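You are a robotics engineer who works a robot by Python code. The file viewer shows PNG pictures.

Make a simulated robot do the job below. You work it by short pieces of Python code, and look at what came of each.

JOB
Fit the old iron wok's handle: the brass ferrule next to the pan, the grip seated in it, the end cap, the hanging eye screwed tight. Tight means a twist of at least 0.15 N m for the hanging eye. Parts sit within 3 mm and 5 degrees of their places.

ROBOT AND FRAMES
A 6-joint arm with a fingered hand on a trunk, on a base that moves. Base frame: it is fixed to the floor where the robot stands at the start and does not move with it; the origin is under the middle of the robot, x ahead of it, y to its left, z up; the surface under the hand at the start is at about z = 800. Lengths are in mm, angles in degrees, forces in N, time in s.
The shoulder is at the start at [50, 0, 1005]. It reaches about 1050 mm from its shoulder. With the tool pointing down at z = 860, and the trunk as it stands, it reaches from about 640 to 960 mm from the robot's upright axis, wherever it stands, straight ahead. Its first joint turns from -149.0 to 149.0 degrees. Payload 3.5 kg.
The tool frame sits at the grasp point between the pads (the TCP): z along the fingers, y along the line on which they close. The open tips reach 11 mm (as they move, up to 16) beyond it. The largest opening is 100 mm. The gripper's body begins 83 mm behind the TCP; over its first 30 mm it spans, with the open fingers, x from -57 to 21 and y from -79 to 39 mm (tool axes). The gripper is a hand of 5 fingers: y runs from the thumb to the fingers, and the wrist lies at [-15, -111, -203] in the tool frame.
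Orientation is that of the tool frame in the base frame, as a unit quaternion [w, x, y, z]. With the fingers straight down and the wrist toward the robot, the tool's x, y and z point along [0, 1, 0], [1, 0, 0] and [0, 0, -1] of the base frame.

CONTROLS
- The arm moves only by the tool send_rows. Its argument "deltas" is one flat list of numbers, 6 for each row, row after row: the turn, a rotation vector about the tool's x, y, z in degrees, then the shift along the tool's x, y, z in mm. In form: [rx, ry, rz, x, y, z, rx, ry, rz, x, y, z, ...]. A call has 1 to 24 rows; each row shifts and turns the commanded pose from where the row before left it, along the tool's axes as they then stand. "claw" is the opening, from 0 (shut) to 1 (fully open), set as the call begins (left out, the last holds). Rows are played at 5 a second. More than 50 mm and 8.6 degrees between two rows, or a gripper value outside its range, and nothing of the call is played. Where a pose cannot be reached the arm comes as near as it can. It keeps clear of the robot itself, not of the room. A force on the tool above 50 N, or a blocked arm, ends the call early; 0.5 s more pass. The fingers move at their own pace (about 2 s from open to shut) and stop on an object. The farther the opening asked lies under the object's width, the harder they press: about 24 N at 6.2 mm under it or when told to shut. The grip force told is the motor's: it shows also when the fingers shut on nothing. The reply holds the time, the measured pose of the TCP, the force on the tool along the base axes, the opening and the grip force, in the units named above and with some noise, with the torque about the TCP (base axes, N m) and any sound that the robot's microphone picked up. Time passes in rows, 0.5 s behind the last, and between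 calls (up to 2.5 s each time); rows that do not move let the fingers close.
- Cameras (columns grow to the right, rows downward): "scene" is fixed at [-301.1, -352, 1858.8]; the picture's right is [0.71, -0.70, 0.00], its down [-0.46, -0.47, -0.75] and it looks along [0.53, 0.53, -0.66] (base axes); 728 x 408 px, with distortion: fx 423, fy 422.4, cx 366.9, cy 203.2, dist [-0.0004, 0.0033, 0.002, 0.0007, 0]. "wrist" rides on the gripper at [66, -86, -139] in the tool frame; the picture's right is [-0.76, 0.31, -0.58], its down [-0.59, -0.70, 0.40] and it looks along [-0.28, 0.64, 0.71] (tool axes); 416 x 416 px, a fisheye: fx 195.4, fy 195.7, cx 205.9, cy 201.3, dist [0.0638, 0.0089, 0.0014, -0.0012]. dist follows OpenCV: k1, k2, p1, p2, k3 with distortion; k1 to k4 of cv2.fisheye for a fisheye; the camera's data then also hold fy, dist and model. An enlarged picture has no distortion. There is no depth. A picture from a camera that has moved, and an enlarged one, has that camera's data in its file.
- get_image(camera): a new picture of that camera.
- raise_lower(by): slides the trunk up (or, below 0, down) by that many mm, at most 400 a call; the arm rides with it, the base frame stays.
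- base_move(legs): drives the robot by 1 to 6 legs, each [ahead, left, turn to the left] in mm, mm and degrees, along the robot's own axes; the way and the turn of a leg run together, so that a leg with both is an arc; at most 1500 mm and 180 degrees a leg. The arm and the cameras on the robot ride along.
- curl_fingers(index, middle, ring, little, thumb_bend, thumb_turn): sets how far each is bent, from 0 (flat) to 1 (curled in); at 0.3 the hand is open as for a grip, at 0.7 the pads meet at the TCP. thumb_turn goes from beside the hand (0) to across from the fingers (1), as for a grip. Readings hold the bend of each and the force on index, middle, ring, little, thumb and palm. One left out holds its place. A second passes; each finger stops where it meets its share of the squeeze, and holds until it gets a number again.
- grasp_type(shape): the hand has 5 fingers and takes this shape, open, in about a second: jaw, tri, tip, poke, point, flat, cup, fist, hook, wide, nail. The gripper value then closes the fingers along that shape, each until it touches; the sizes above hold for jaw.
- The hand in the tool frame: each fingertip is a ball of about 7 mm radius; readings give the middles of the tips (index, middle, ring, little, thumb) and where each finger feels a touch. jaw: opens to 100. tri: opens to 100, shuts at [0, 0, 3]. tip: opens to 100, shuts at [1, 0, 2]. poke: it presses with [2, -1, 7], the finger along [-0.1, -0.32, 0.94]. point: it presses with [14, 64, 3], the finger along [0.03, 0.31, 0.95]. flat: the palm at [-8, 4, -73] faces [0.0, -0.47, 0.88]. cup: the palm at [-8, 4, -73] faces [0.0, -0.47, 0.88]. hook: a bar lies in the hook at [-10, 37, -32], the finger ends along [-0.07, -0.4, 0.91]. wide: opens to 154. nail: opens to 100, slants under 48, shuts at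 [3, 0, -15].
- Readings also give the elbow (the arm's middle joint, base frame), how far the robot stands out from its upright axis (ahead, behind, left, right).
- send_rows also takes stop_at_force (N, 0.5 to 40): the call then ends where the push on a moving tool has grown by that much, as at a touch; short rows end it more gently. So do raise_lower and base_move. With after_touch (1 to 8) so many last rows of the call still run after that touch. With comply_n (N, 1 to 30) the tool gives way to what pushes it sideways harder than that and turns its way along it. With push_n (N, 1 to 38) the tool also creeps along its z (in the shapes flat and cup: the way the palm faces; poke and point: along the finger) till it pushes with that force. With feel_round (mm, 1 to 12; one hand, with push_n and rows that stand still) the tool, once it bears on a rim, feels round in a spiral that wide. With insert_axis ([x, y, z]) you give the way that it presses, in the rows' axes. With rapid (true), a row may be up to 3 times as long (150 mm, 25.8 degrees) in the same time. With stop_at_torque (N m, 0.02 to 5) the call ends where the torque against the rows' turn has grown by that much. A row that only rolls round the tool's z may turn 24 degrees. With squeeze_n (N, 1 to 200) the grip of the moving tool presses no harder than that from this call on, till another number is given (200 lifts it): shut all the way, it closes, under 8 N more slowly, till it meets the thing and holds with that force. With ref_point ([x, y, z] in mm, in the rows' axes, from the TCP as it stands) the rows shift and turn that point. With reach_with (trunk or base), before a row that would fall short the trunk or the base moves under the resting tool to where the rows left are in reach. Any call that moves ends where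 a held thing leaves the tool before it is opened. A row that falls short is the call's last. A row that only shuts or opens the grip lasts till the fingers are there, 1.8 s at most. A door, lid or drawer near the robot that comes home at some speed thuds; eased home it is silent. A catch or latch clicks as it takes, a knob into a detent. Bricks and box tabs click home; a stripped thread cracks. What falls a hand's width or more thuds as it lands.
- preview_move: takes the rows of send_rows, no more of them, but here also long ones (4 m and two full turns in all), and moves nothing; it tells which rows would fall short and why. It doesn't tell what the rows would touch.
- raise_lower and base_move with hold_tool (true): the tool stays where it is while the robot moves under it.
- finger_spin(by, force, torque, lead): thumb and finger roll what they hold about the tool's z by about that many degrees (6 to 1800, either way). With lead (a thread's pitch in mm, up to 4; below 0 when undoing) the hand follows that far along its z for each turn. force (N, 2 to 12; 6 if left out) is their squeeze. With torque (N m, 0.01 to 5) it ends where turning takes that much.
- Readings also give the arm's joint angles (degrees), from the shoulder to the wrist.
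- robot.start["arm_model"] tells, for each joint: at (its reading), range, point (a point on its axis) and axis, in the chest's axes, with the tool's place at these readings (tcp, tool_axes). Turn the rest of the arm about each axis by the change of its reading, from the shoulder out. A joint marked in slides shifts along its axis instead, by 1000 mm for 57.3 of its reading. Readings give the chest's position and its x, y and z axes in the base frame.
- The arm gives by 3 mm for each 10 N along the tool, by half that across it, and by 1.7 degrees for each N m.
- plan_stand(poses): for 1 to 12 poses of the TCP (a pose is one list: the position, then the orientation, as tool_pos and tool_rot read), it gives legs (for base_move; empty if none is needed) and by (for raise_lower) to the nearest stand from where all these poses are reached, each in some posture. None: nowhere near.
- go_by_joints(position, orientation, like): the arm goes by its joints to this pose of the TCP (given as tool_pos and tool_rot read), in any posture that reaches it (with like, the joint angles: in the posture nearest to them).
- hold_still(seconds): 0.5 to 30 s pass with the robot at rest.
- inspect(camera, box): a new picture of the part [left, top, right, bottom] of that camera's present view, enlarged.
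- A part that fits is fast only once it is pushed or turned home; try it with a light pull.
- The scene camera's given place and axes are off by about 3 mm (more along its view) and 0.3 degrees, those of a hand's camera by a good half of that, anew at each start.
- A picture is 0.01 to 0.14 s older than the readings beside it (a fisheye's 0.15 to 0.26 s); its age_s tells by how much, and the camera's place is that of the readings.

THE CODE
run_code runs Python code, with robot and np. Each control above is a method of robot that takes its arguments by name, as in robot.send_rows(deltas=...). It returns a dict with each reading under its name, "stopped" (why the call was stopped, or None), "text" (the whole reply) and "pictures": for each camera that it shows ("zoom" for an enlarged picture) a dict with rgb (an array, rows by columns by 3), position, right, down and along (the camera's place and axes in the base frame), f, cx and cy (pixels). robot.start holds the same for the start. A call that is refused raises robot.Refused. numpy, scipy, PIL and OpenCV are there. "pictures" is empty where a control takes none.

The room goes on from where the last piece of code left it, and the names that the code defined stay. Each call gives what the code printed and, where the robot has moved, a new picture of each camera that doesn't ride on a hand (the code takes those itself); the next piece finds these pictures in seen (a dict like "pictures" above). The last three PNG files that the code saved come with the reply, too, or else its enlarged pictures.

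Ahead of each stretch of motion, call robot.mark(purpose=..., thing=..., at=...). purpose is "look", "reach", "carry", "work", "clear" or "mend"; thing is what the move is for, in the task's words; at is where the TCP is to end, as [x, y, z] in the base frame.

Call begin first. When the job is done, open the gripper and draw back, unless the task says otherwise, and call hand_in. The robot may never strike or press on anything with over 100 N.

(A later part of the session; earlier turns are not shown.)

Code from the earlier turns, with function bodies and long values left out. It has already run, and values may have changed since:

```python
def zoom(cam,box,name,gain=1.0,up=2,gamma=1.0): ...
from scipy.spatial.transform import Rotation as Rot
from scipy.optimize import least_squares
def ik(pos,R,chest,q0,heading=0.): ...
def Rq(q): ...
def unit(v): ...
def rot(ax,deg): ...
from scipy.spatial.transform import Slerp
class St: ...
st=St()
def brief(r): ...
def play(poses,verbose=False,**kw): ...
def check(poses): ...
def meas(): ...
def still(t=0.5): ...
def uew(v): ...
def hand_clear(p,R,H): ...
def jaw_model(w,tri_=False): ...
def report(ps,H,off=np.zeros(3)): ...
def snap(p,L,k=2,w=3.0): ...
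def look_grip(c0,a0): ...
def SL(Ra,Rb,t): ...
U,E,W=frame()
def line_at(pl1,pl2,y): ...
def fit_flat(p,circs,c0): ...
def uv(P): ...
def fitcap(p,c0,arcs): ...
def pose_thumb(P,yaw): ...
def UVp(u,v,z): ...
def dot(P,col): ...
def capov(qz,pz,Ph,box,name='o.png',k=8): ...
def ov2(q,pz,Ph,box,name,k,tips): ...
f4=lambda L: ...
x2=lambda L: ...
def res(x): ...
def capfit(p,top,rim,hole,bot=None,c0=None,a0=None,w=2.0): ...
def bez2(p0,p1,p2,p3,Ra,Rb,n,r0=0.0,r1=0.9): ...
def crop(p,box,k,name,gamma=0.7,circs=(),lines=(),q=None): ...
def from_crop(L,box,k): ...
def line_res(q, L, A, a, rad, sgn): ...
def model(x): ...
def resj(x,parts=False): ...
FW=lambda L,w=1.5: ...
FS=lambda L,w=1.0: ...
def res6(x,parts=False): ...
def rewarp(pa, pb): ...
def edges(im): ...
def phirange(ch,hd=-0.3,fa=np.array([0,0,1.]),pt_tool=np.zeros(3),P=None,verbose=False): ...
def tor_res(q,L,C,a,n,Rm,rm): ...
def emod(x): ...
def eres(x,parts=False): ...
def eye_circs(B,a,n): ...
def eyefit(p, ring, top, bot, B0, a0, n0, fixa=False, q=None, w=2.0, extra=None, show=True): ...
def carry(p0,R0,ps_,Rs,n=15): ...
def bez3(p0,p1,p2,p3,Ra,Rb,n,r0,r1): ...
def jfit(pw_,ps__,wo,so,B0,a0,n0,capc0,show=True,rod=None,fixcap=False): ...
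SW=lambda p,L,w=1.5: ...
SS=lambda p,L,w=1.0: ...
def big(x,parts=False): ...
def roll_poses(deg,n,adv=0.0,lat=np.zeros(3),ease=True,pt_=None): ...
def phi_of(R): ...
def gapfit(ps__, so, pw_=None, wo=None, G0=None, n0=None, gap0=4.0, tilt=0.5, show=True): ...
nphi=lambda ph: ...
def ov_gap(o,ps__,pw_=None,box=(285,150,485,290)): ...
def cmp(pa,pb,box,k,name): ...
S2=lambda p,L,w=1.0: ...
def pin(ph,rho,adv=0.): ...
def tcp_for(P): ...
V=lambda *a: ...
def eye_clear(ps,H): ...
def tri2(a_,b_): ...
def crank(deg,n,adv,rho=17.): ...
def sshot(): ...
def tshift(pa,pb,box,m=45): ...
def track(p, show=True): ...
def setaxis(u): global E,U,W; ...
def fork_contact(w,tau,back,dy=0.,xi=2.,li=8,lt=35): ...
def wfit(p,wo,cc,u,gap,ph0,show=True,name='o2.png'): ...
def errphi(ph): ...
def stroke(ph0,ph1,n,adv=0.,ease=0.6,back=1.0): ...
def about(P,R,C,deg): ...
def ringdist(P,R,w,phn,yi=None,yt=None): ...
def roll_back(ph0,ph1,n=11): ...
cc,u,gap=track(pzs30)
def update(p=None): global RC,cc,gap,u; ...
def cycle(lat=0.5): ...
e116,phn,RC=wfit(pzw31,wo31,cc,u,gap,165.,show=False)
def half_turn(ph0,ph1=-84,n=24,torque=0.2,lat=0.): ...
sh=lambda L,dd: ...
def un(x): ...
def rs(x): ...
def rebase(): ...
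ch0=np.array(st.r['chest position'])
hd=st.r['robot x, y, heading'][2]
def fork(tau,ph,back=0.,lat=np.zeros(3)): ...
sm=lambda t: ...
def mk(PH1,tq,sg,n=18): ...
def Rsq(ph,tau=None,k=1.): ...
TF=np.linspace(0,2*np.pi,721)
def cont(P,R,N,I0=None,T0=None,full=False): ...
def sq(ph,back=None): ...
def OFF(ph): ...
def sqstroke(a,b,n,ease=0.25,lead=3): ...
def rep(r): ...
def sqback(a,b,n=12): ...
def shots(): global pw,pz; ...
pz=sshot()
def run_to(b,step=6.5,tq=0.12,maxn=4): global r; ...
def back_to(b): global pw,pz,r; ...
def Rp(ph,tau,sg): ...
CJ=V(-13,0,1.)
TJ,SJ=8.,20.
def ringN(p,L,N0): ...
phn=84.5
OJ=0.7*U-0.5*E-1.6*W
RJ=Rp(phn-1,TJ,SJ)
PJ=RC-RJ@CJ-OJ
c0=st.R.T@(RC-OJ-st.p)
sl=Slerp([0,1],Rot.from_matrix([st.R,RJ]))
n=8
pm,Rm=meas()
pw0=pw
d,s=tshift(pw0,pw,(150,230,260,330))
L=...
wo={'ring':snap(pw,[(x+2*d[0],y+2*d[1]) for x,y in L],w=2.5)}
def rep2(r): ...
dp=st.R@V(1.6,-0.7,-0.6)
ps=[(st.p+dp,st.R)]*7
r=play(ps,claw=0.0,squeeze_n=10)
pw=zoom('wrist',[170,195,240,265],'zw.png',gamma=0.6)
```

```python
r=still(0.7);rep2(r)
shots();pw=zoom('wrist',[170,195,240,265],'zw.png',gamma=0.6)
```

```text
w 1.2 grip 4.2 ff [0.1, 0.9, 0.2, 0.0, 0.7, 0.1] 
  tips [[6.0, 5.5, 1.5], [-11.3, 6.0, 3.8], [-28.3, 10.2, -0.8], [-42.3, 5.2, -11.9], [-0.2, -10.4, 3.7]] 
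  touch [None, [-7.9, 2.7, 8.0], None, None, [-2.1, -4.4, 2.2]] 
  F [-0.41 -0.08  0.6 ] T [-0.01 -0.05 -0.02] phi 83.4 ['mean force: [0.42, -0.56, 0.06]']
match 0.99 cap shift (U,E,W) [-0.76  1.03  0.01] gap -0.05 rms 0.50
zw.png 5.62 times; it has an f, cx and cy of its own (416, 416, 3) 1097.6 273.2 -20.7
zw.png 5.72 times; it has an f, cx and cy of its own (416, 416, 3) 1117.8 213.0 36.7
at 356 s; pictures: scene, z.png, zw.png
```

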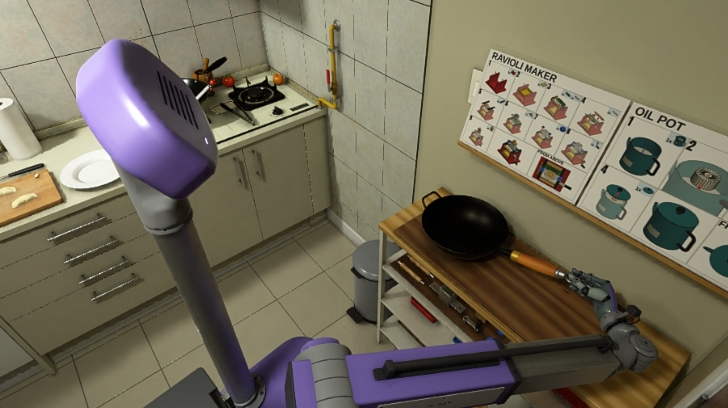

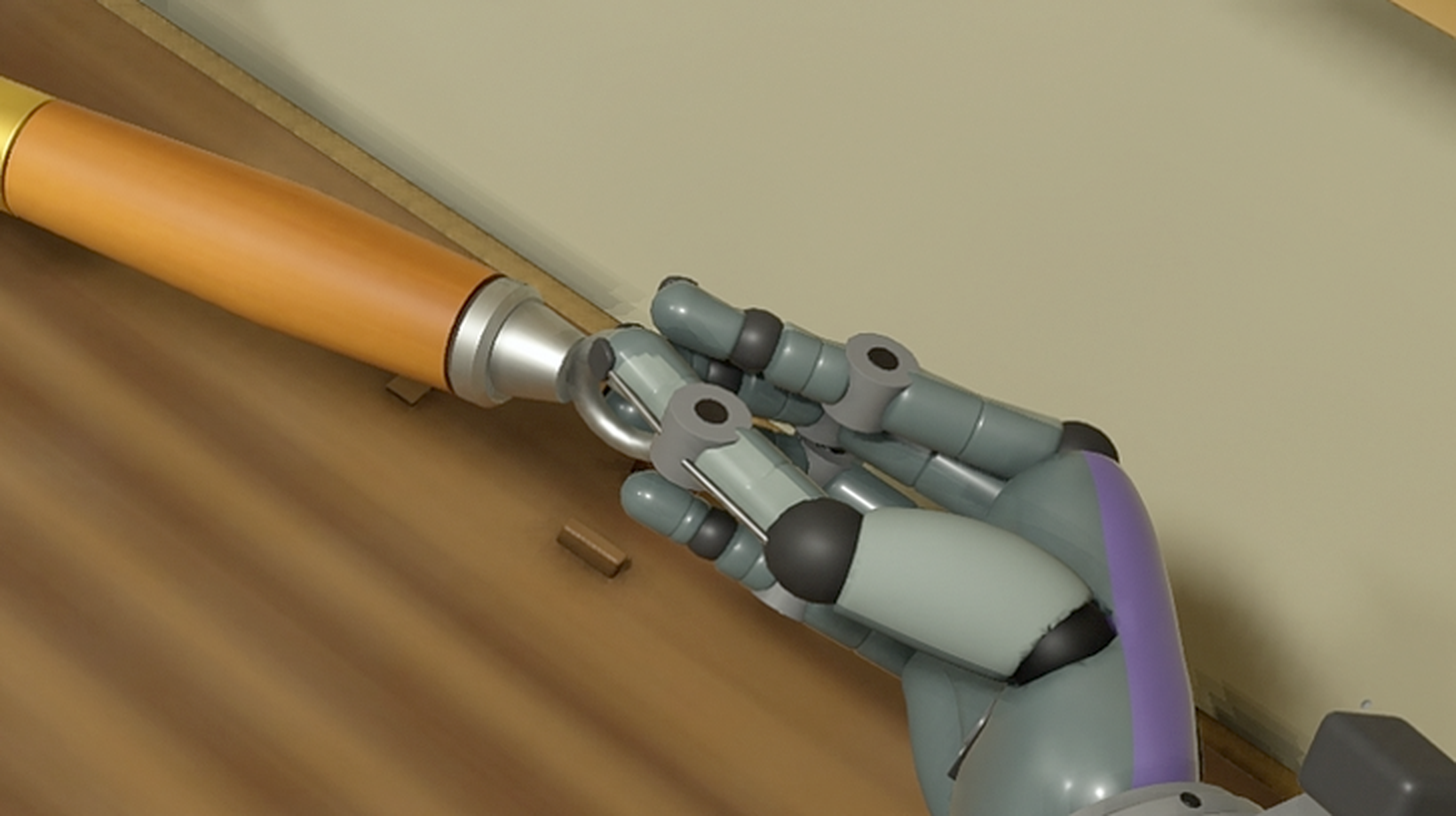

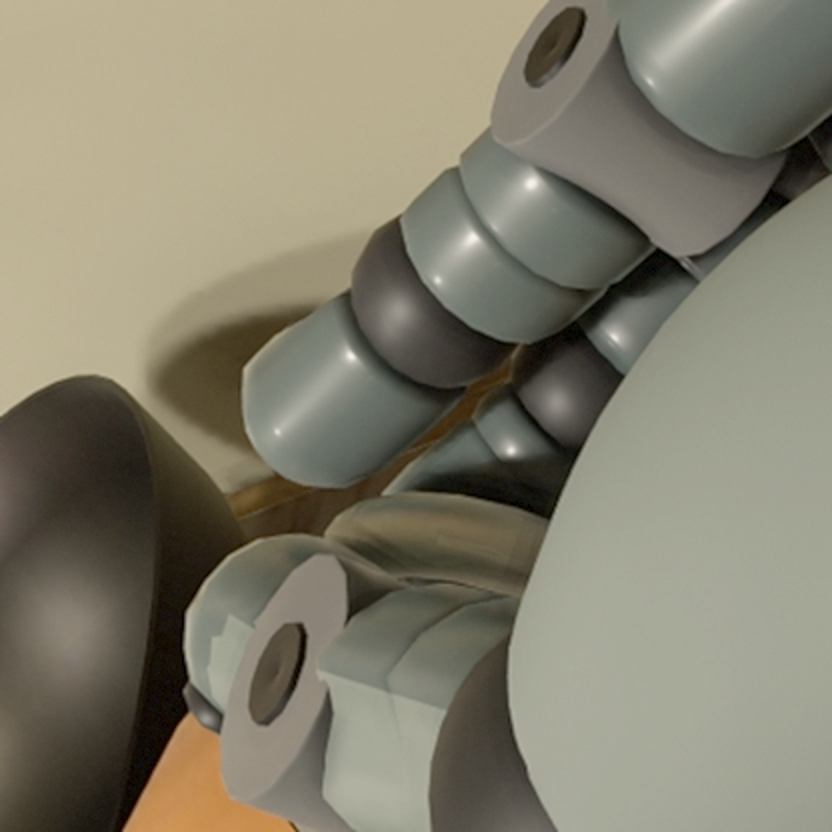

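```python
_=update(pz)
CR=V(-15.5,0,1.2)
def twist(deg,n,lead=0,shift=np.zeros(3)):
    c_=st.p+st.R@CR;out=[]
    for i in range(lead): out.append((st.p+shift*min(1,(i+1)/2),st.R))
    for s in np.arange(1,n+1)/n:
        R=rot(U,deg*s)@st.R;out.append((c_+shift-R@CR,R))
    return out
ps=twist(10,5,lead=3,shift=st.R@V(-1.2,0,0))
r=play(ps,claw=0.0,squeeze_n=200,stop_at_torque=0.25);rep2(r)
shots();pw=zoom('wrist',[170,195,240,265],'zw.png',gamma=0.6)
```

```text
match 0.99 cap shift (U,E,W) [-0.76  1.03  0.01] gap -0.05 rms 0.50
t 357.8 stop None pos [597.0, -221.2, 966.1] F [0.4, 0.6, -0.4] T [0.01, 0.0, -0.01] w 0.0 ff [0.1, 0.0, 0.1, 0.1, 0.1, 0.1] q [31.0, 79.3, 0.0, 12.8, 83.1, -81.5, 7.0]
  err [ 0.77  0.28 -1.19] [-0.22  0.3   0.08]
  w 0.0 grip 19.9 ff [0.1, 0.0, 0.1, 0.1, 0.1, 0.1] 
  tips [[6.3, 2.1, 0.2], [-10.2, -2.6, 2.1], [-27.6, 9.2, -0.3], [-43.1, 3.4, -12.6], [-1.1, 3.8, -0.6]] 
  touch None 
  F [ 0.73  0.35 -0.18] T [ 0.    0.01 -0.01] phi 73.3 []
match 0.99 cap shift (U,E,W) [  0.06 -11.23   0.27] gap 0.05 rms 0.64
zw.png 5.62 times; it has an f, cx and cy of its own (416, 416, 3) 1097.6 273.2 -20.7
zw.png 5.72 times; it has an f, cx and cy of its own (416, 416, 3) 1117.8 213.0 36.7
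at 360 s; pictures: scene, z.png, zw.png
```

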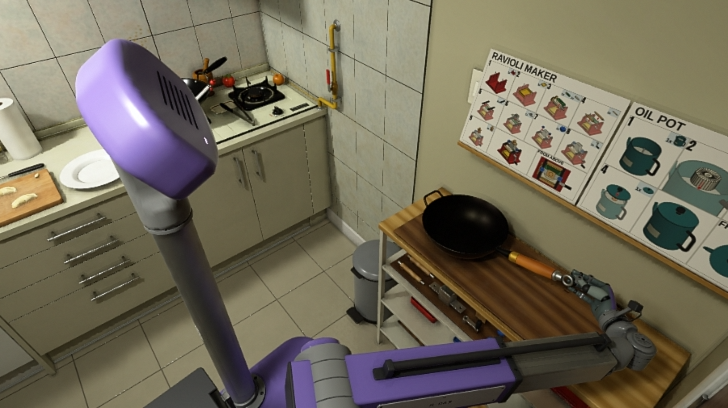

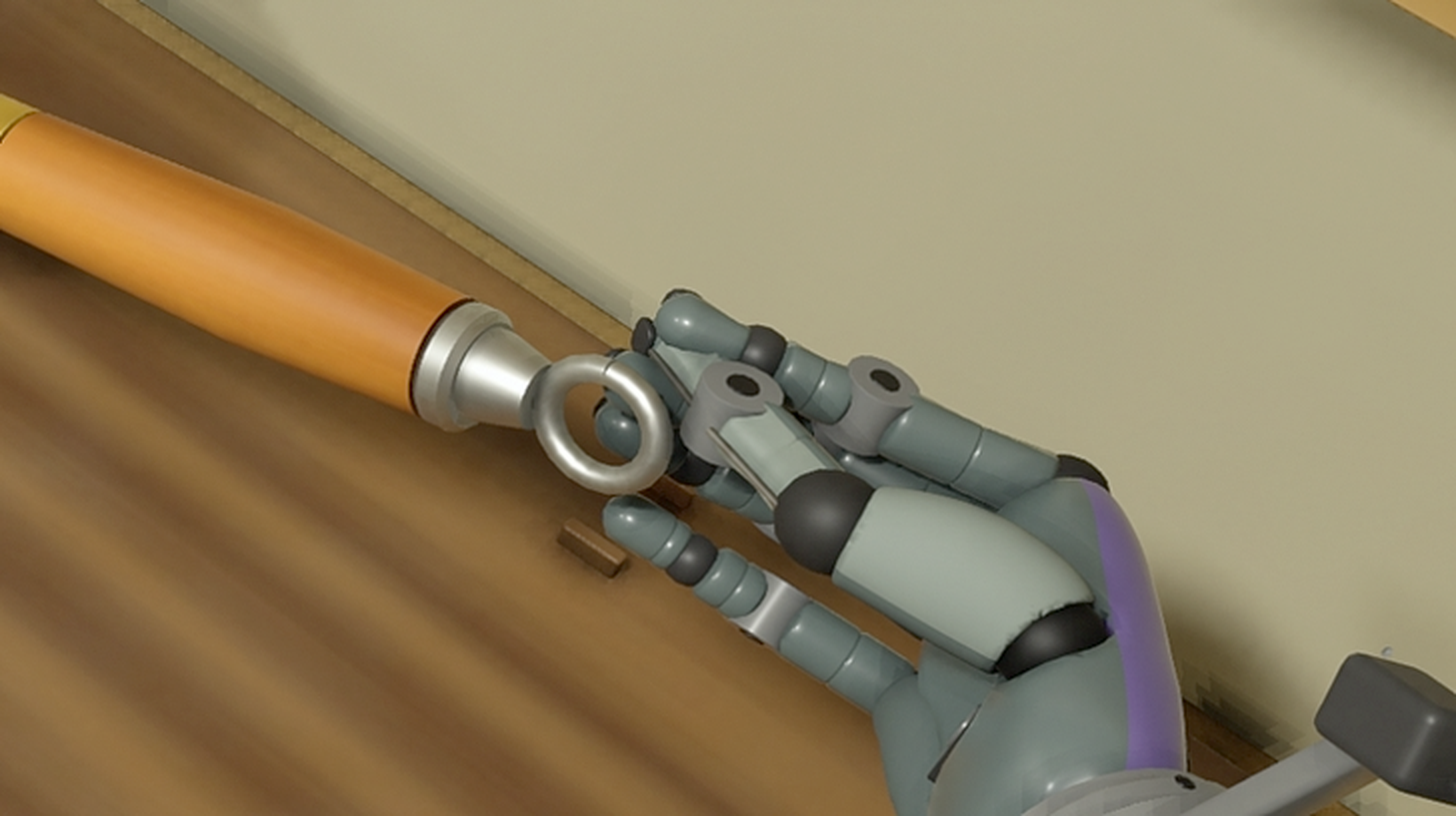

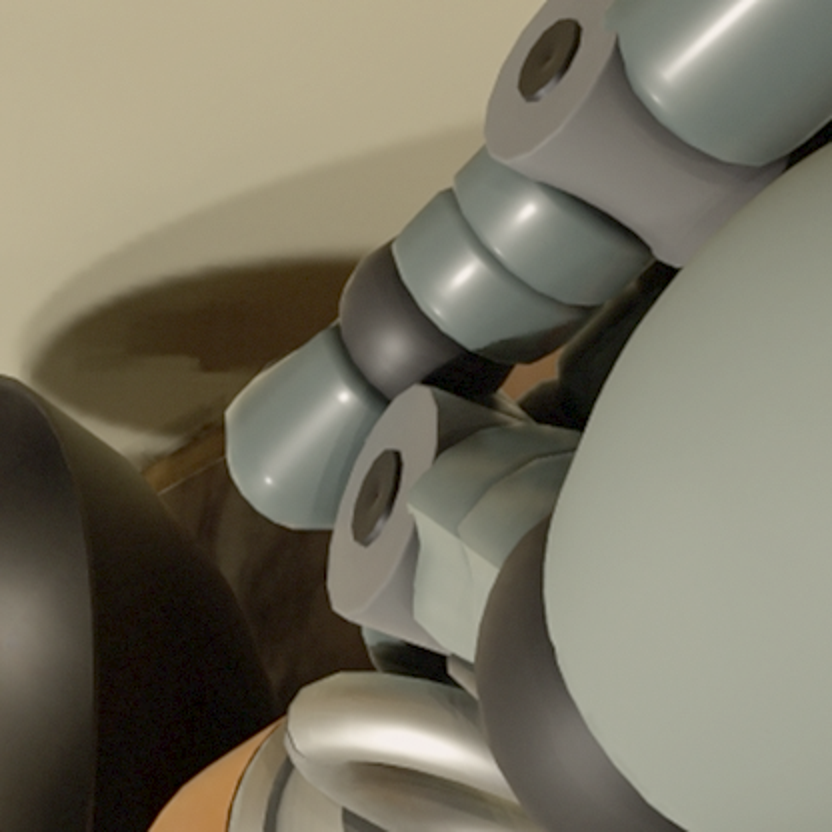

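```python
pz=sshot();_=update(pz)
Lr=[(590,355),(560,365),(541,388),(537,420),(548,455),(575,480),(610,493),(645,484),(667,458),(671,425),(657,392),(630,367),(567,410),(578,388),(600,385),(625,400),(641,430),(633,457),(610,465),(582,450),(568,430)]
phn=ringN(pz,Lr,68.)
pm,Rm=meas();print('ring centre in tool',Rm.T@(RC-pm),'normal in tool',Rm.T@nphi(phn),'U in tool',Rm.T@U)
crop(pz,(240,150,380,270),6,'o1.png',0.7,eye_circs(RC+29*U,-U,nphi(phn)))
print(st.r['text'])
```

```text
match 0.99 cap shift (U,E,W) [  0.07 -11.18   0.28] gap 0.05 rms 0.64
ring normal 77.4 shift [ 0.06 -0.24] rms 0.98
ring centre in tool [-18.7  -13.88   2.89] normal in tool [ 0.12  0.98 -0.15] U in tool [-0.32  0.18  0.93]
time: 357.8
tool_pos: [597.0, -221.2, 966.1]
tool_rot: [0.577, -0.568, -0.386, -0.441]
wrist_force: [0.4, 0.6, -0.4]
torque: [0.01, 0.0, -0.01]
grip_width: 0.0
finger_force: 19.9
shape: jaw
bend: [0.72, 0.74, 0.69, 0.73, 0.7, 1.0]
finger forces: [0.1, 0.0, 0.1, 0.1, 0.1, 0.1]
fingertips: [[6.3, 2.1, 0.2], [-10.2, -2.6, 2.1], [-27.6, 9.2, -0.3], [-43.1, 3.4, -12.6], [-1.1, 3.8, -0.6]]
joint angles: [31.0, 79.3, 0.0, 12.8, 83.1, -81.5, 7.0]
elbow: [392.6, -367.2, 998.0]
joints allow a turn about the tool's z of: [80.0, -60.0]
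trunk travel left (down, up): [-602.0, 108.0]
robot x, y, heading: [-163.3, -59.0, -0.2]
stands out: [802.0, 341.0, 310.0, 409.0]
chest position: [-164.6, -60.8, 1106.4]
chest axes: [[1.0, -0.0031, -0.0009], [0.0031, 1.0, 0.0001], [0.0009, -0.0001, 1.0]]
at 362 s; pictures: o1.png
```

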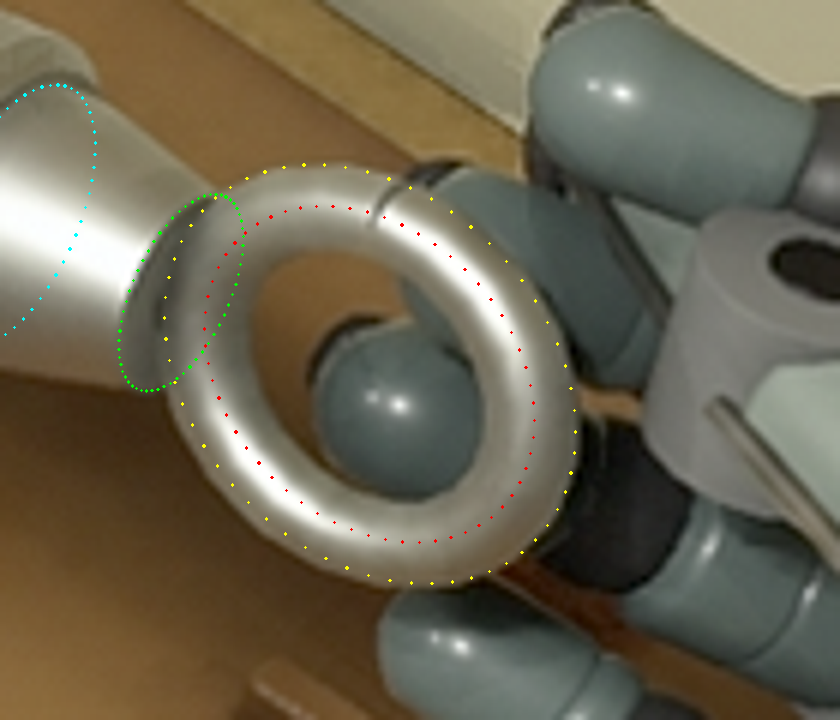

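```python
SE=65.;PSI=16.
IE=lambda w:V(0.8,w/2+6.5,3.8);TE=lambda w:V(0,-(w/2+8),2.8)
def econt(c_,w,psi,sg=SE):
    R=Rp(phn-90+psi,0,sg);P=RC-R@c_;n=nphi(phn);t=np.cross(U,n);Cr=RC+13*(np.outer(np.cos(TF),U)+np.outer(np.sin(TF),t));Ct=(Cr-P)@R;o=[]
    for S in ([(IE(w)+s*V(0,0.14,-0.99),5.5,s) for s in np.arange(0,22,.25)],[(TE(w)+s*V(0,-0.57,-0.82),6.5,s) for s in np.arange(0,12,.25)]):
        best=(1e9,)
        for q_,r_,s in S:
            d=np.linalg.norm(Ct-q_,axis=1);k=d.argmin()
            if d[k]-r_-3.2<best[0]: best=(d[k]-r_-3.2,s,unit(Ct[k]-q_),Ct[k])
        o.append(best)
    return o
def fe(x):
    o=econt(x[:3],x[3],PSI);return np.r_[o[0][0],o[1][0],10*(o[1][2][2]-0.10),5*(o[0][2][0]-o[1][2][0]*-1)+0*x[0],5*(o[0][2][0]+o[1][2][0])*0+0.0,3*o[0][2][0],3*o[1][2][0]]
f=least_squares(fe,[0,-1,0.,28.],diff_step=None,x_scale=1,method='trf',jac='3-point',max_nfev=60)
print(f.x.round(2),f.fun.round(2))
for c_ in (f.x[:3],V(0.4,-1,0.3),V(-1.5,-1,0.3),V(2,-1,0.3)):
    print(np.round(c_,1),[(round(a,1),b,np.round(c,2),np.round(d,1)) for a,b,c,d in econt(c_,f.x[3],PSI)])
CE=V(0.4,-1,0.3)
q=np.array(st.r['joint angles'])
for ph in (5,-10,-25,-40,-55):
    R=Rp(ph,0,SE);P=RC-R@CE;q,e=ik(P,R,ch0,q,hd);H=hand_clear(P,R,jaw_model(30,True));m=np.min([H[k] for k in H],0)
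    print(ph,q.round(0),m)
```

```text
[ 0.52  0.19  0.15 27.74] [ 0.01  0.02 -0.    0.01  0.   -0.37  0.37]
[0.5 0.2 0.1] [(np.float64(0.0), np.float64(6.0), array([-0.12, -0.98, -0.15]), array([-0.3, 12.7, -3.4])), (np.float64(0.0), np.float64(0.0), array([0.12, 0.99, 0.1 ]), array([  1.2, -12.3,   3.8]))]
[ 0.4 -1.   0.3] [(np.float64(1.2), np.float64(5.75), array([-0.12, -0.98, -0.14]), array([-0.4, 11.5, -3.3])), (np.float64(-1.2), np.float64(0.0), array([0.13, 0.98, 0.13]), array([  1.1, -13.5,   3.9]))]
[-1.5 -1.   0.3] [(np.float64(1.5), np.float64(6.25), array([-0.2 , -0.97, -0.13]), array([-1.3, 11.4, -3.7])), (np.float64(-1.3), np.float64(0.0), array([0.03, 1.  , 0.08]), array([  0.2, -13.5,   3.5]))]
[ 2.  -1.   0.3] [(np.float64(1.0), np.float64(5.25), array([-0.05, -0.99, -0.15]), array([ 0.3, 11.5, -2.9])), (np.float64(-0.9), np.float64(0.0), array([0.21, 0.96, 0.17]), array([  1.9, -13.4,   4.3]))]
5 [ 19.  85.   0.   2.  30. -39. 118.] [200.6  15.9  90.7 168.1 129.8  47.  214.4]
-10 [ 17.  90.   0.   4.  14. -55. 136.] [199.8  15.5  98.6 169.5 116.4  47.  221.5]
-25 [ 15.  94.   0.   6.   7. -71. 147.] [199.4  13.1 108.5 164.5  98.8  47.  226.2]
-40 [ 14.  96.   0.   9.   3. -86. 154.] [199.2  10.8 115.9 160.1  73.2  47.  228. ]
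-55 [  13.   96.    0.   12.    1. -101.  160.] [199.2   9.  119.4 148.7  37.2  47.  226.8]
at 362 s; pictures: none, as the robot has not moved
```

```python
SE=62.
def fe(x):
    o=econt(x[:3],x[3],PSI,SE);return np.r_[o[0][0],o[1][0],10*(o[1][2][2]-0.10),3*o[0][2][0],3*o[1][2][0]]
f=least_squares(fe,[0.5,0.2,0.1,27.7],jac='3-point',max_nfev=60);print(f.x.round(2),f.fun.round(2));CE=f.x[:3].copy();CE[1]=-0.3
rebase();c0=st.R.T@(RC-st.p)
c1=V(-23,-15,32)
ps=[]
for s in np.arange(1,6)/5:
    c_=c0+(c1-c0)*np.array([sm(s/0.5),sm(s/0.5),sm(s)]);ps.append((RC-st.R@c_,st.R))
check(ps);report(ps,jaw_model(100))
robot.mark(purpose='mend',thing='hanging eye (the thumb slid off the ring; draw back to grip it anew by its edges)',at=[float(x) for x in ps[-1][0]])
r=play(ps)
r=robot.grasp_type(shape='tip');st.r=r;brief(r)
shots();_=update(pz)
```

```text
[ 0.66  0.17  0.1  27.71] [ 0.02  0.02  0.01 -0.39  0.41]
5 rows; qmin [ 31.19  79.24   0.    12.86  83.06 -83.36   6.91] qmax [ 33.01  79.52   0.    13.65  83.4  -81.55   7.06] ok True
        ['wok', 'handle', 'mat', 'wall', 'ledge', 'eye', 'side']
 fingers [219.  50.  90.  97. 126.  87. 217.] [0 0 0 4 1 0 4]
   thumb [241.  53. 150. 182. 128.  80. 175.] [0 0 0 4 2 0 4]
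    body [282.  80.  87. 117. 123.  73. 134.] [0 0 0 4 1 0 4]
   wrist [358. 151. 113. 194. 138.  47.  32.] [0 0 0 4 2 0 4]
     cam [396. 188. 179. 202.  98.  78. 116.] [0 0 0 4 2 0 4]
t 363.9 stop None pos [597.6, -249.4, 968.9] F [-0.3, 0.2, 0.1] T [0.02, -0.01, -0.01] w 0.0 ff [0.0, 0.0, 0.0, 0.0, 0.1, 0.0] q [33.0, 79.7, 0.0, 13.7, 82.8, -83.4, 7.2]
  err [-0.05  1.25  0.74] [-0.22  0.3   0.08]
t 364.8 stop None pos [597.7, -249.3, 968.9] F [1.1, -0.3, 0.6] T [-0.05, -0.01, -0.06] w 16.1 ff [0.0, 0.1, 0.0, 0.0, 0.0, 0.0] q [33.0, 79.7, 0.0, 13.7, 82.8, -83.4, 7.2]
match 0.99 cap shift (U,E,W) [  0.07 -11.18   0.28] gap 0.05 rms 0.64
zw.png 5.62 times; it has an f, cx and cy of its own (416, 416, 3) 1097.6 273.2 -20.7
match 0.99 cap shift (U,E,W) [  0.07 -11.18   0.28] gap 0.05 rms 0.64
at 367 s; pictures: scene, z.png, zw.png
```

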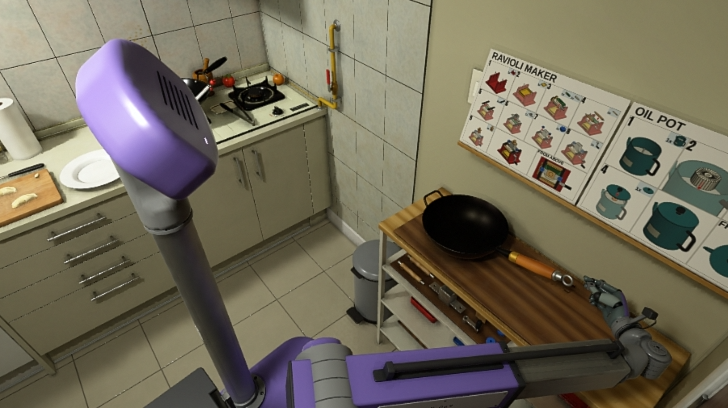

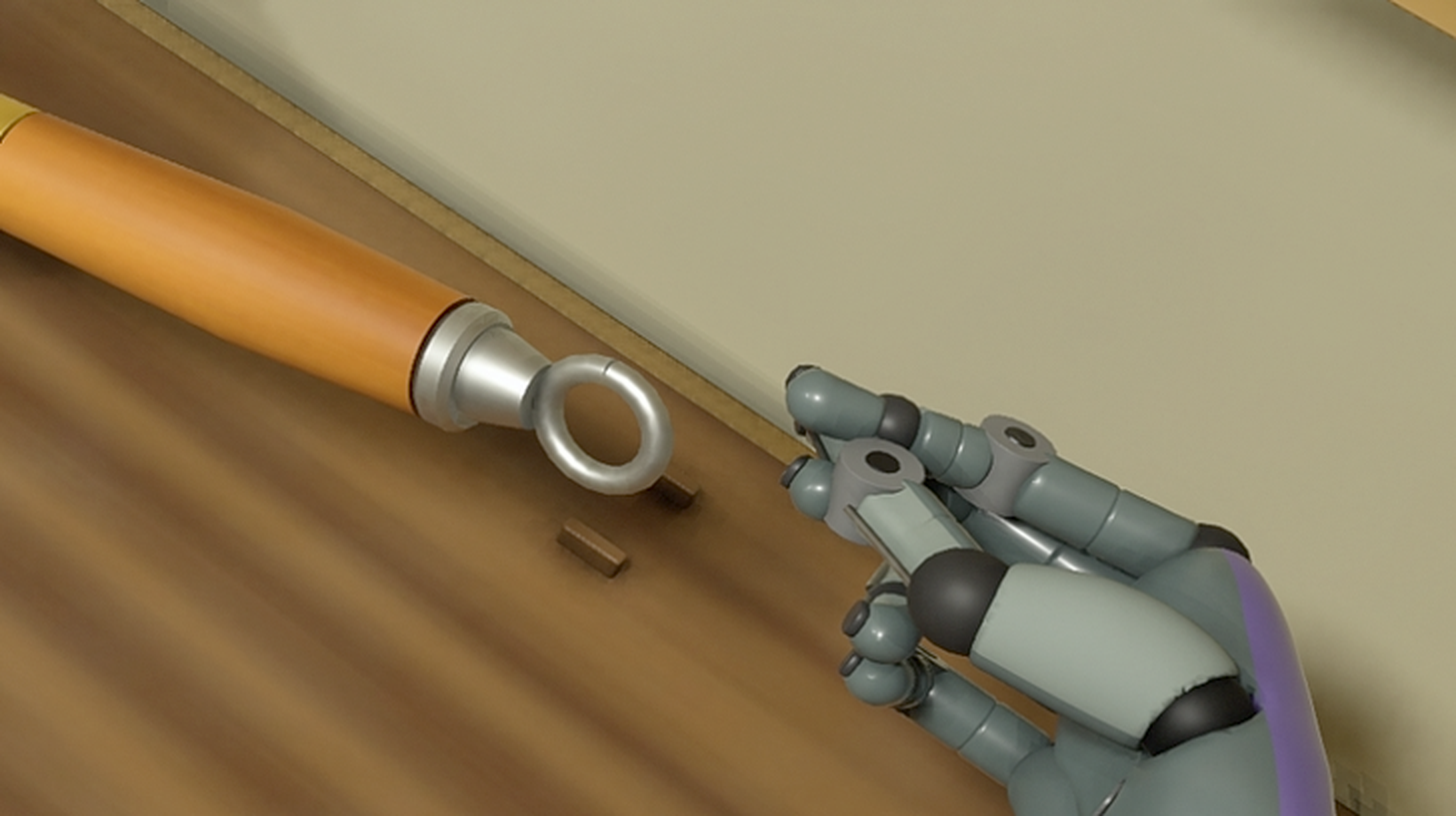

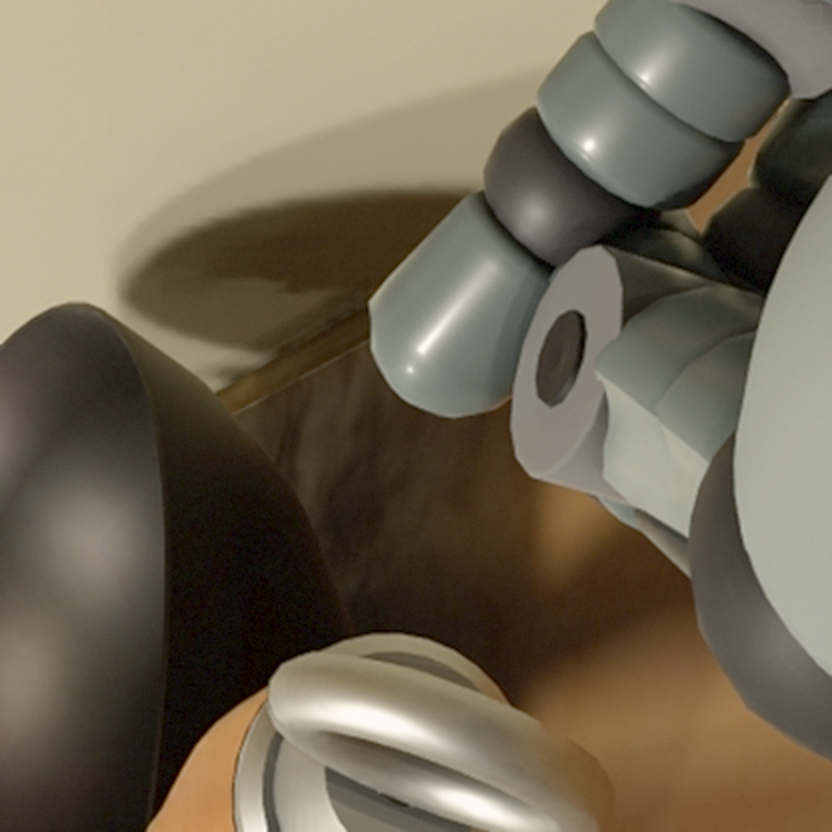

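```python
print(r['text'])
shots()
```

```text
time: 364.8
tool_pos: [597.7, -249.3, 968.9]
tool_rot: [0.577, -0.568, -0.386, -0.441]
wrist_force: [1.1, -0.3, 0.6]
torque: [-0.05, -0.01, -0.06]
grip_width: 16.1
finger_force: 0.0
shape: tip
bend: [0.74, 0.8, 0.93, 0.93, 0.79, 1.0]
finger forces: [0.0, 0.1, 0.0, 0.0, 0.0, 0.0]
fingertips: [[5.2, 1.4, -0.7], [-9.8, -5.6, -12.1], [-24.0, -16.7, -39.4], [-33.5, -16.7, -43.6], [-2.0, 10.6, -6.5]]
joint angles: [33.0, 79.7, 0.0, 13.7, 82.8, -83.4, 7.2]
elbow: [392.3, -393.8, 995.8]
trunk travel left (down, up): [-602.0, 108.0]
robot x, y, heading: [-163.3, -59.0, -0.2]
stands out: [805.0, 341.0, 310.0, 437.0]
chest position: [-164.6, -60.9, 1106.5]
chest axes: [[1.0, -0.0034, -0.0009], [0.0034, 1.0, 0.0002], [0.0009, -0.0002, 1.0]]
match 0.99 cap shift (U,E,W) [  0.07 -11.18   0.28] gap 0.05 rms 0.64
zw.png 5.62 times; it has an f, cx and cy of its own (416, 416, 3) 1097.6 273.2 -20.7
at 371 s; pictures: z.png, zw.png
```

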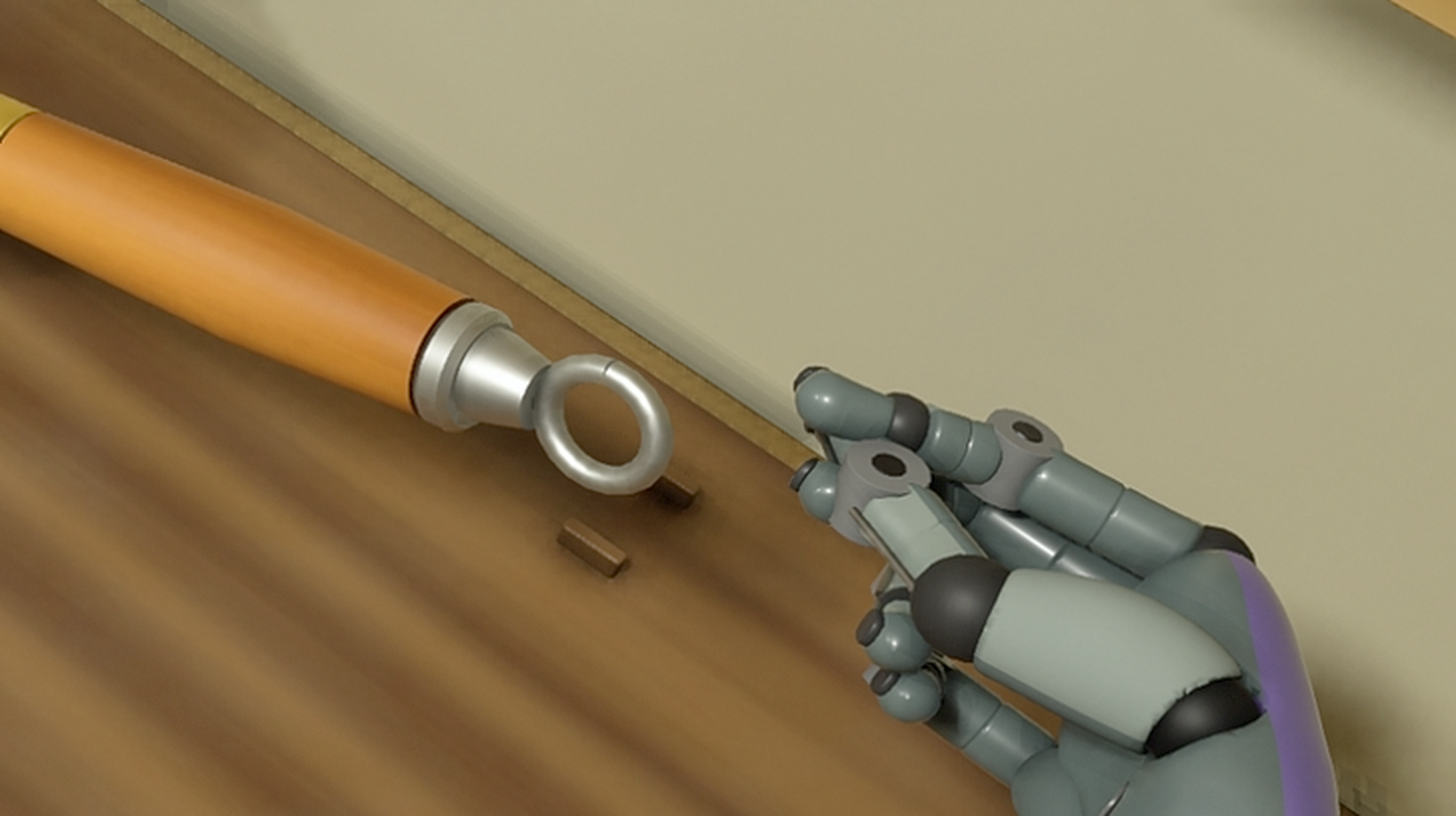

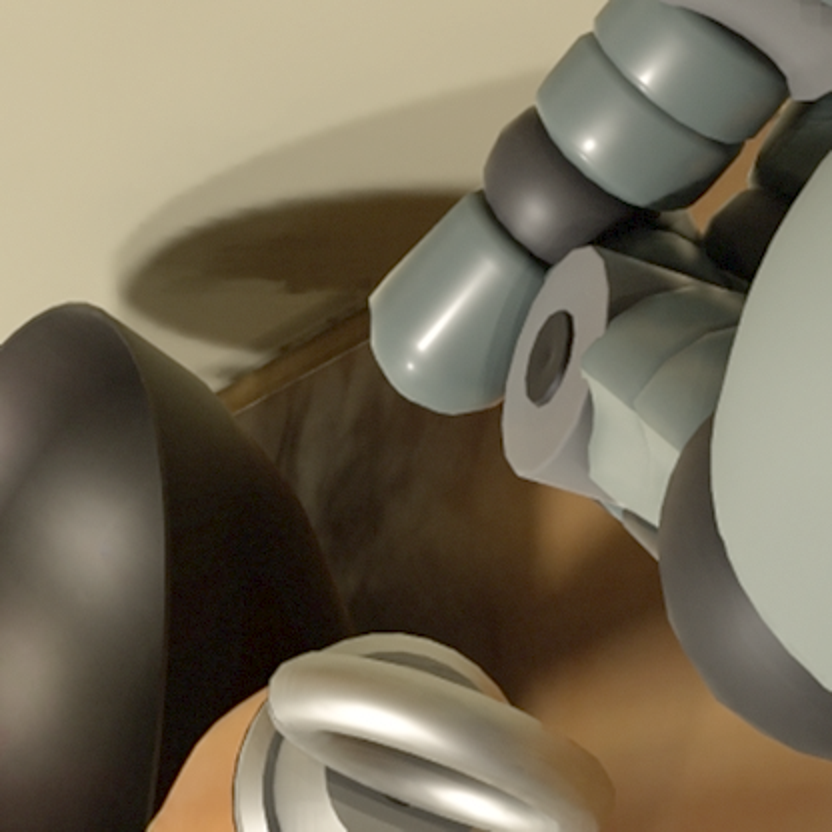

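```python
robot.mark(purpose='mend',thing='hanging eye (free the thumb, caught between the fingers, before gripping anew)',at=[float(x) for x in st.p])
r=robot.curl_fingers(index=0.45,middle=0.45,thumb_bend=0.45);st.r=r;brief(r);print(r['bend'],r['fingertips'])
shots()
```

```text
t 372.2 stop None pos [598.4, -251.1, 969.0] F [-0.5, -0.8, -0.7] T [0.02, 0.02, 0.04] w 0.0 ff [0.0, 0.0, 0.0, 0.0, 0.0, 0.0] q [33.0, 79.7, 0.0, 13.7, 82.8, -83.5, 7.2]
[0.77, 0.8, 0.94, 0.96, 0.79, 1.0] [[5.5, -4.1, -3.6], [-9.6, -6.1, -13.0], [-24.2, -16.5, -40.4], [-33.5, -15.7, -48.4], [-1.2, 7.1, -8.0]]
match 0.99 cap shift (U,E,W) [  0.08 -11.14   0.28] gap 0.05 rms 0.64
zw.png 5.62 times; it has an f, cx and cy of its own (416, 416, 3) 1097.6 273.2 -20.7
at 372 s; pictures: scene, z.png, zw.png
```

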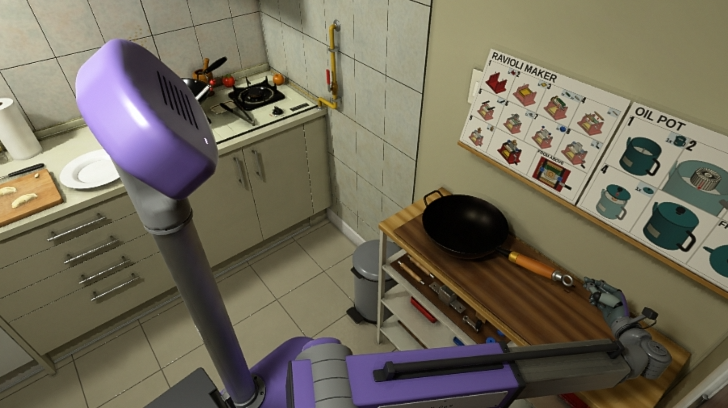

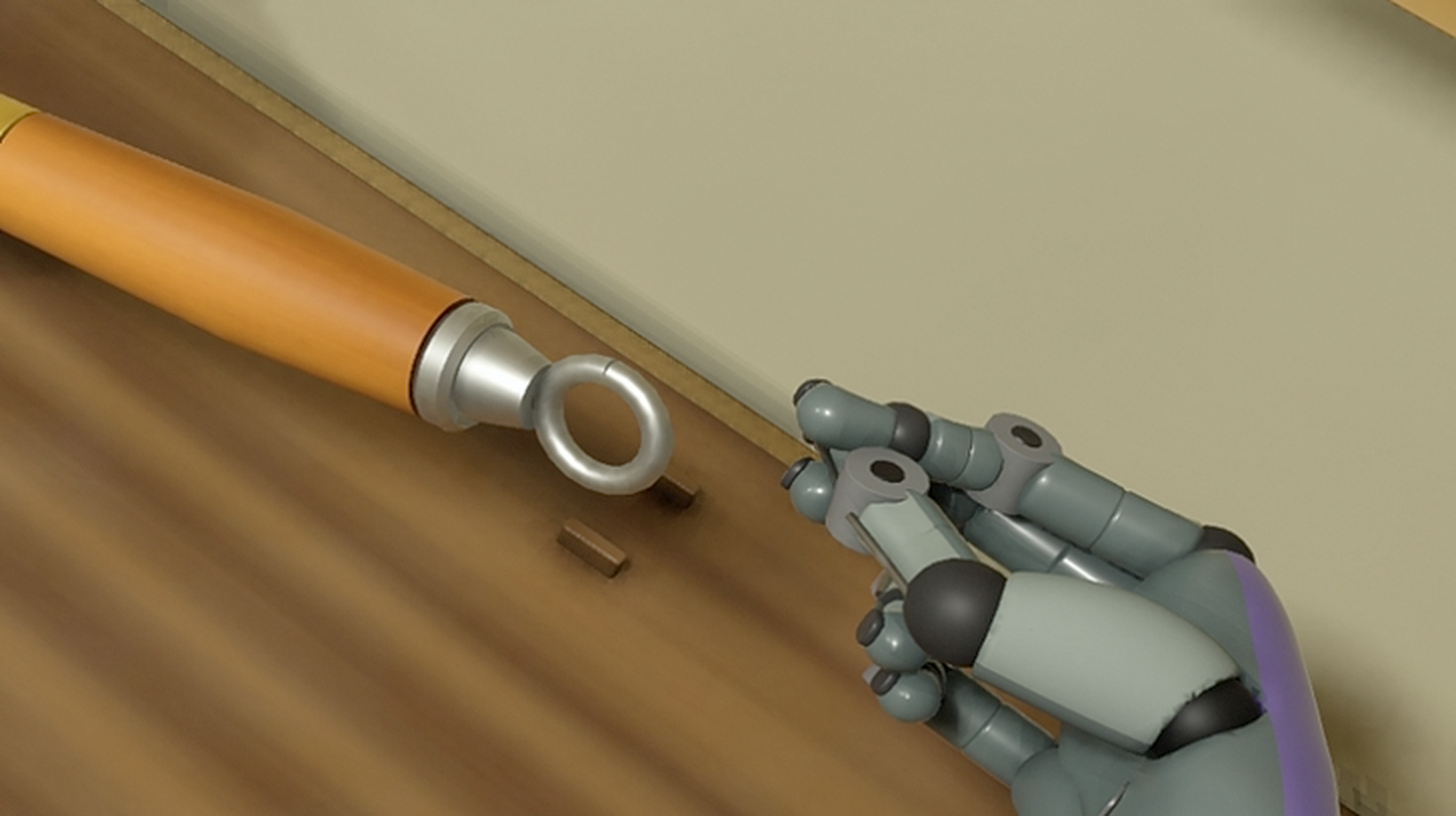

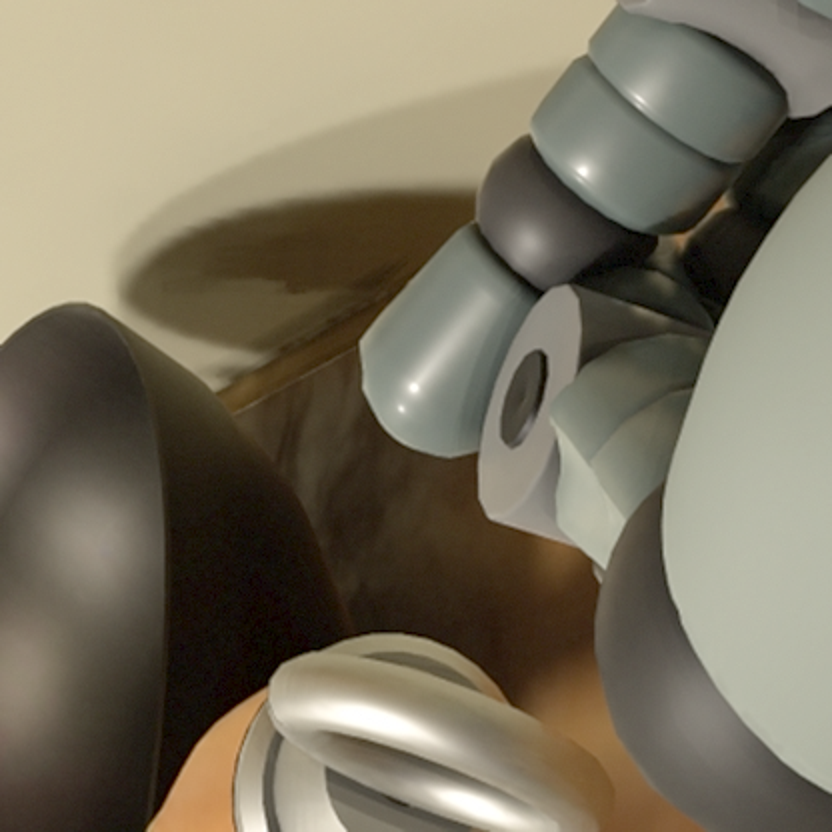

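```python
r=robot.curl_fingers(index=0.92,middle=0.92);st.r=r;brief(r);print(r['bend'],r['fingertips'])
shots()
```

```text
t 373.5 stop None pos [598.4, -251.1, 969.1] F [-0.3, 0.0, -0.7] T [0.01, 0.04, 0.0] w 0.0 ff [0.0, 0.0, 0.0, 0.0, 0.0, 0.0] q [33.0, 79.7, 0.0, 13.7, 82.8, -83.5, 7.2]
[0.82, 0.84, 0.94, 0.96, 0.88, 1.0] [[5.2, -11.6, -10.5], [-10.1, -12.9, -14.5], [-24.2, -16.5, -40.4], [-33.5, -15.7, -48.4], [-0.7, 1.4, -13.0]]
match 0.99 cap shift (U,E,W) [  0.07 -11.18   0.28] gap 0.05 rms 0.64
zw.png 5.62 times; it has an f, cx and cy of its own (416, 416, 3) 1097.6 273.2 -20.7
at 373 s; pictures: scene, z.png, zw.png
```

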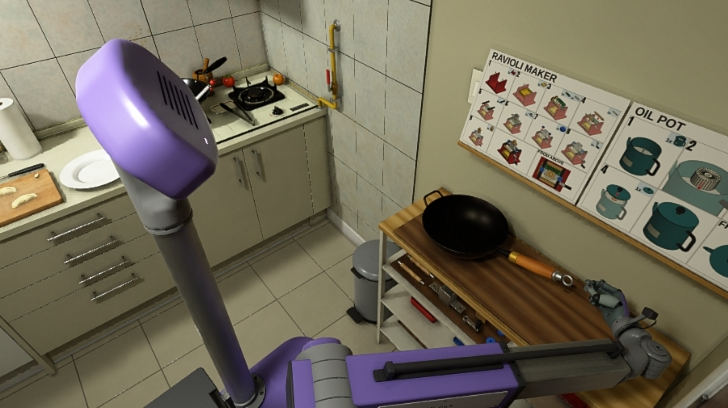

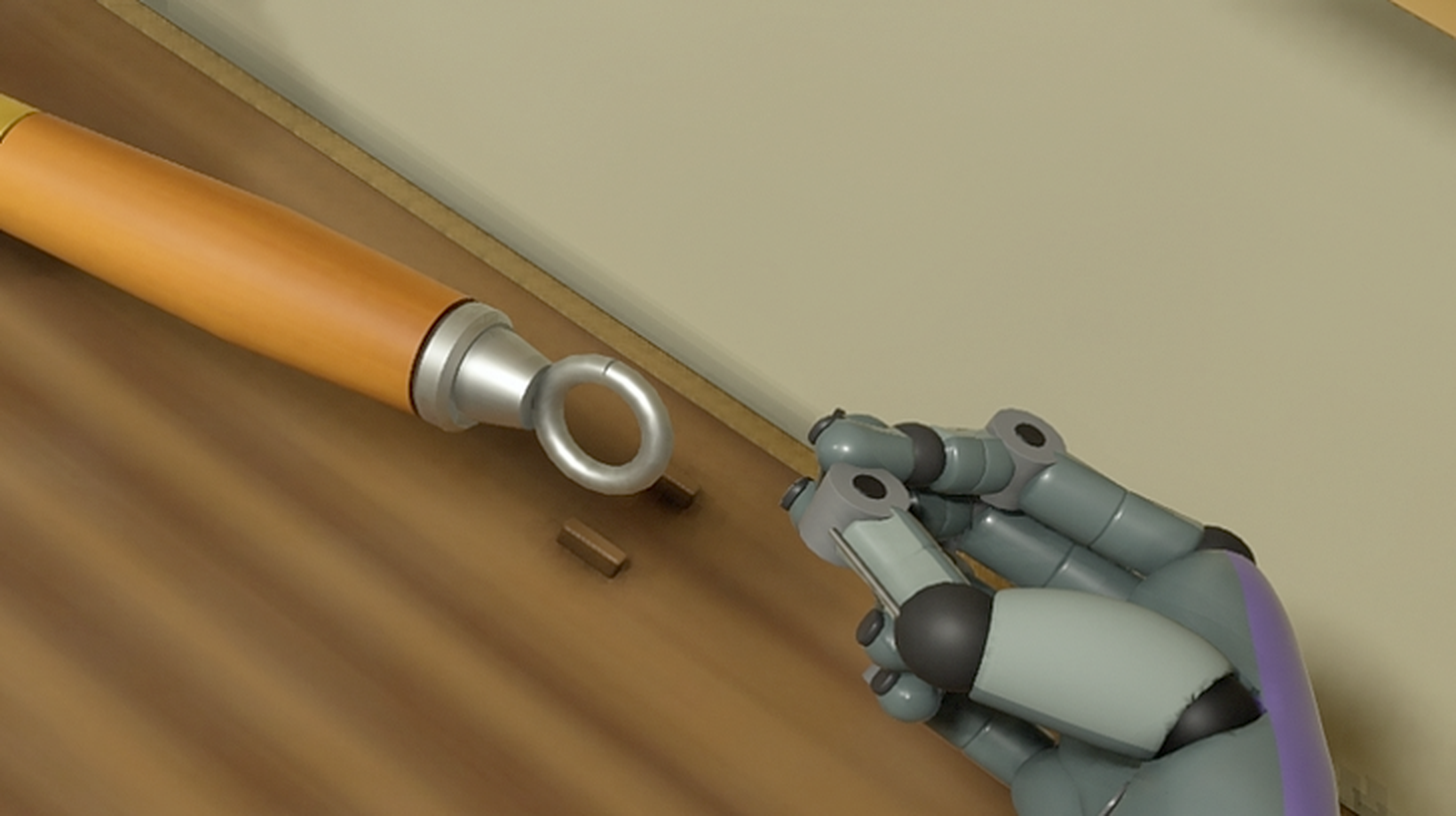

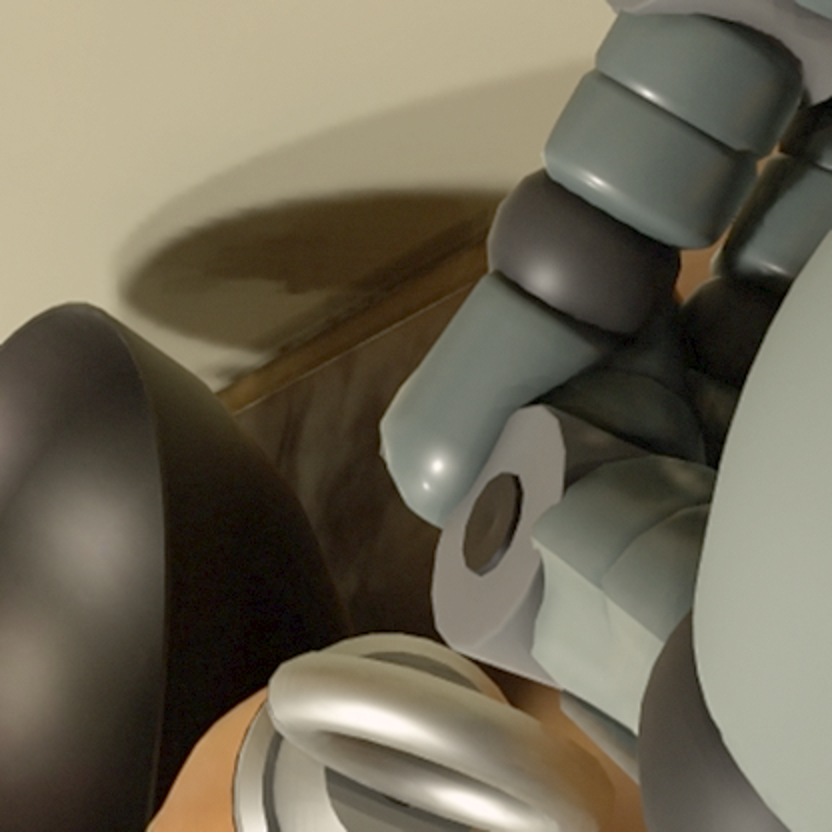

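```python
r=robot.curl_fingers(index=0.35,middle=0.35,thumb_bend=0.92);st.r=r;brief(r);print(r['bend'],r['fingertips'])
shots()
```

```text
t 374.8 stop None pos [598.4, -251.1, 969.0] F [0.2, 0.1, -0.6] T [-0.01, -0.04, 0.0] w 0.0 ff [0.1, 0.1, 0.0, 0.1, 0.0, 0.2] q [33.0, 79.7, 0.0, 13.7, 82.8, -83.5, 7.2]
[0.75, 0.75, 0.94, 0.96, 0.82, 1.0] [[5.9, 2.3, -2.7], [-9.9, -0.1, -4.4], [-24.2, -16.5, -40.4], [-33.5, -15.7, -48.4], [-1.2, 13.8, -8.1]]
match 0.99 cap shift (U,E,W) [  0.07 -11.18   0.28] gap 0.05 rms 0.64
zw.png 5.62 times; it has an f, cx and cy of its own (416, 416, 3) 1097.6 273.2 -20.7
at 375 s; pictures: scene, z.png, zw.png
```

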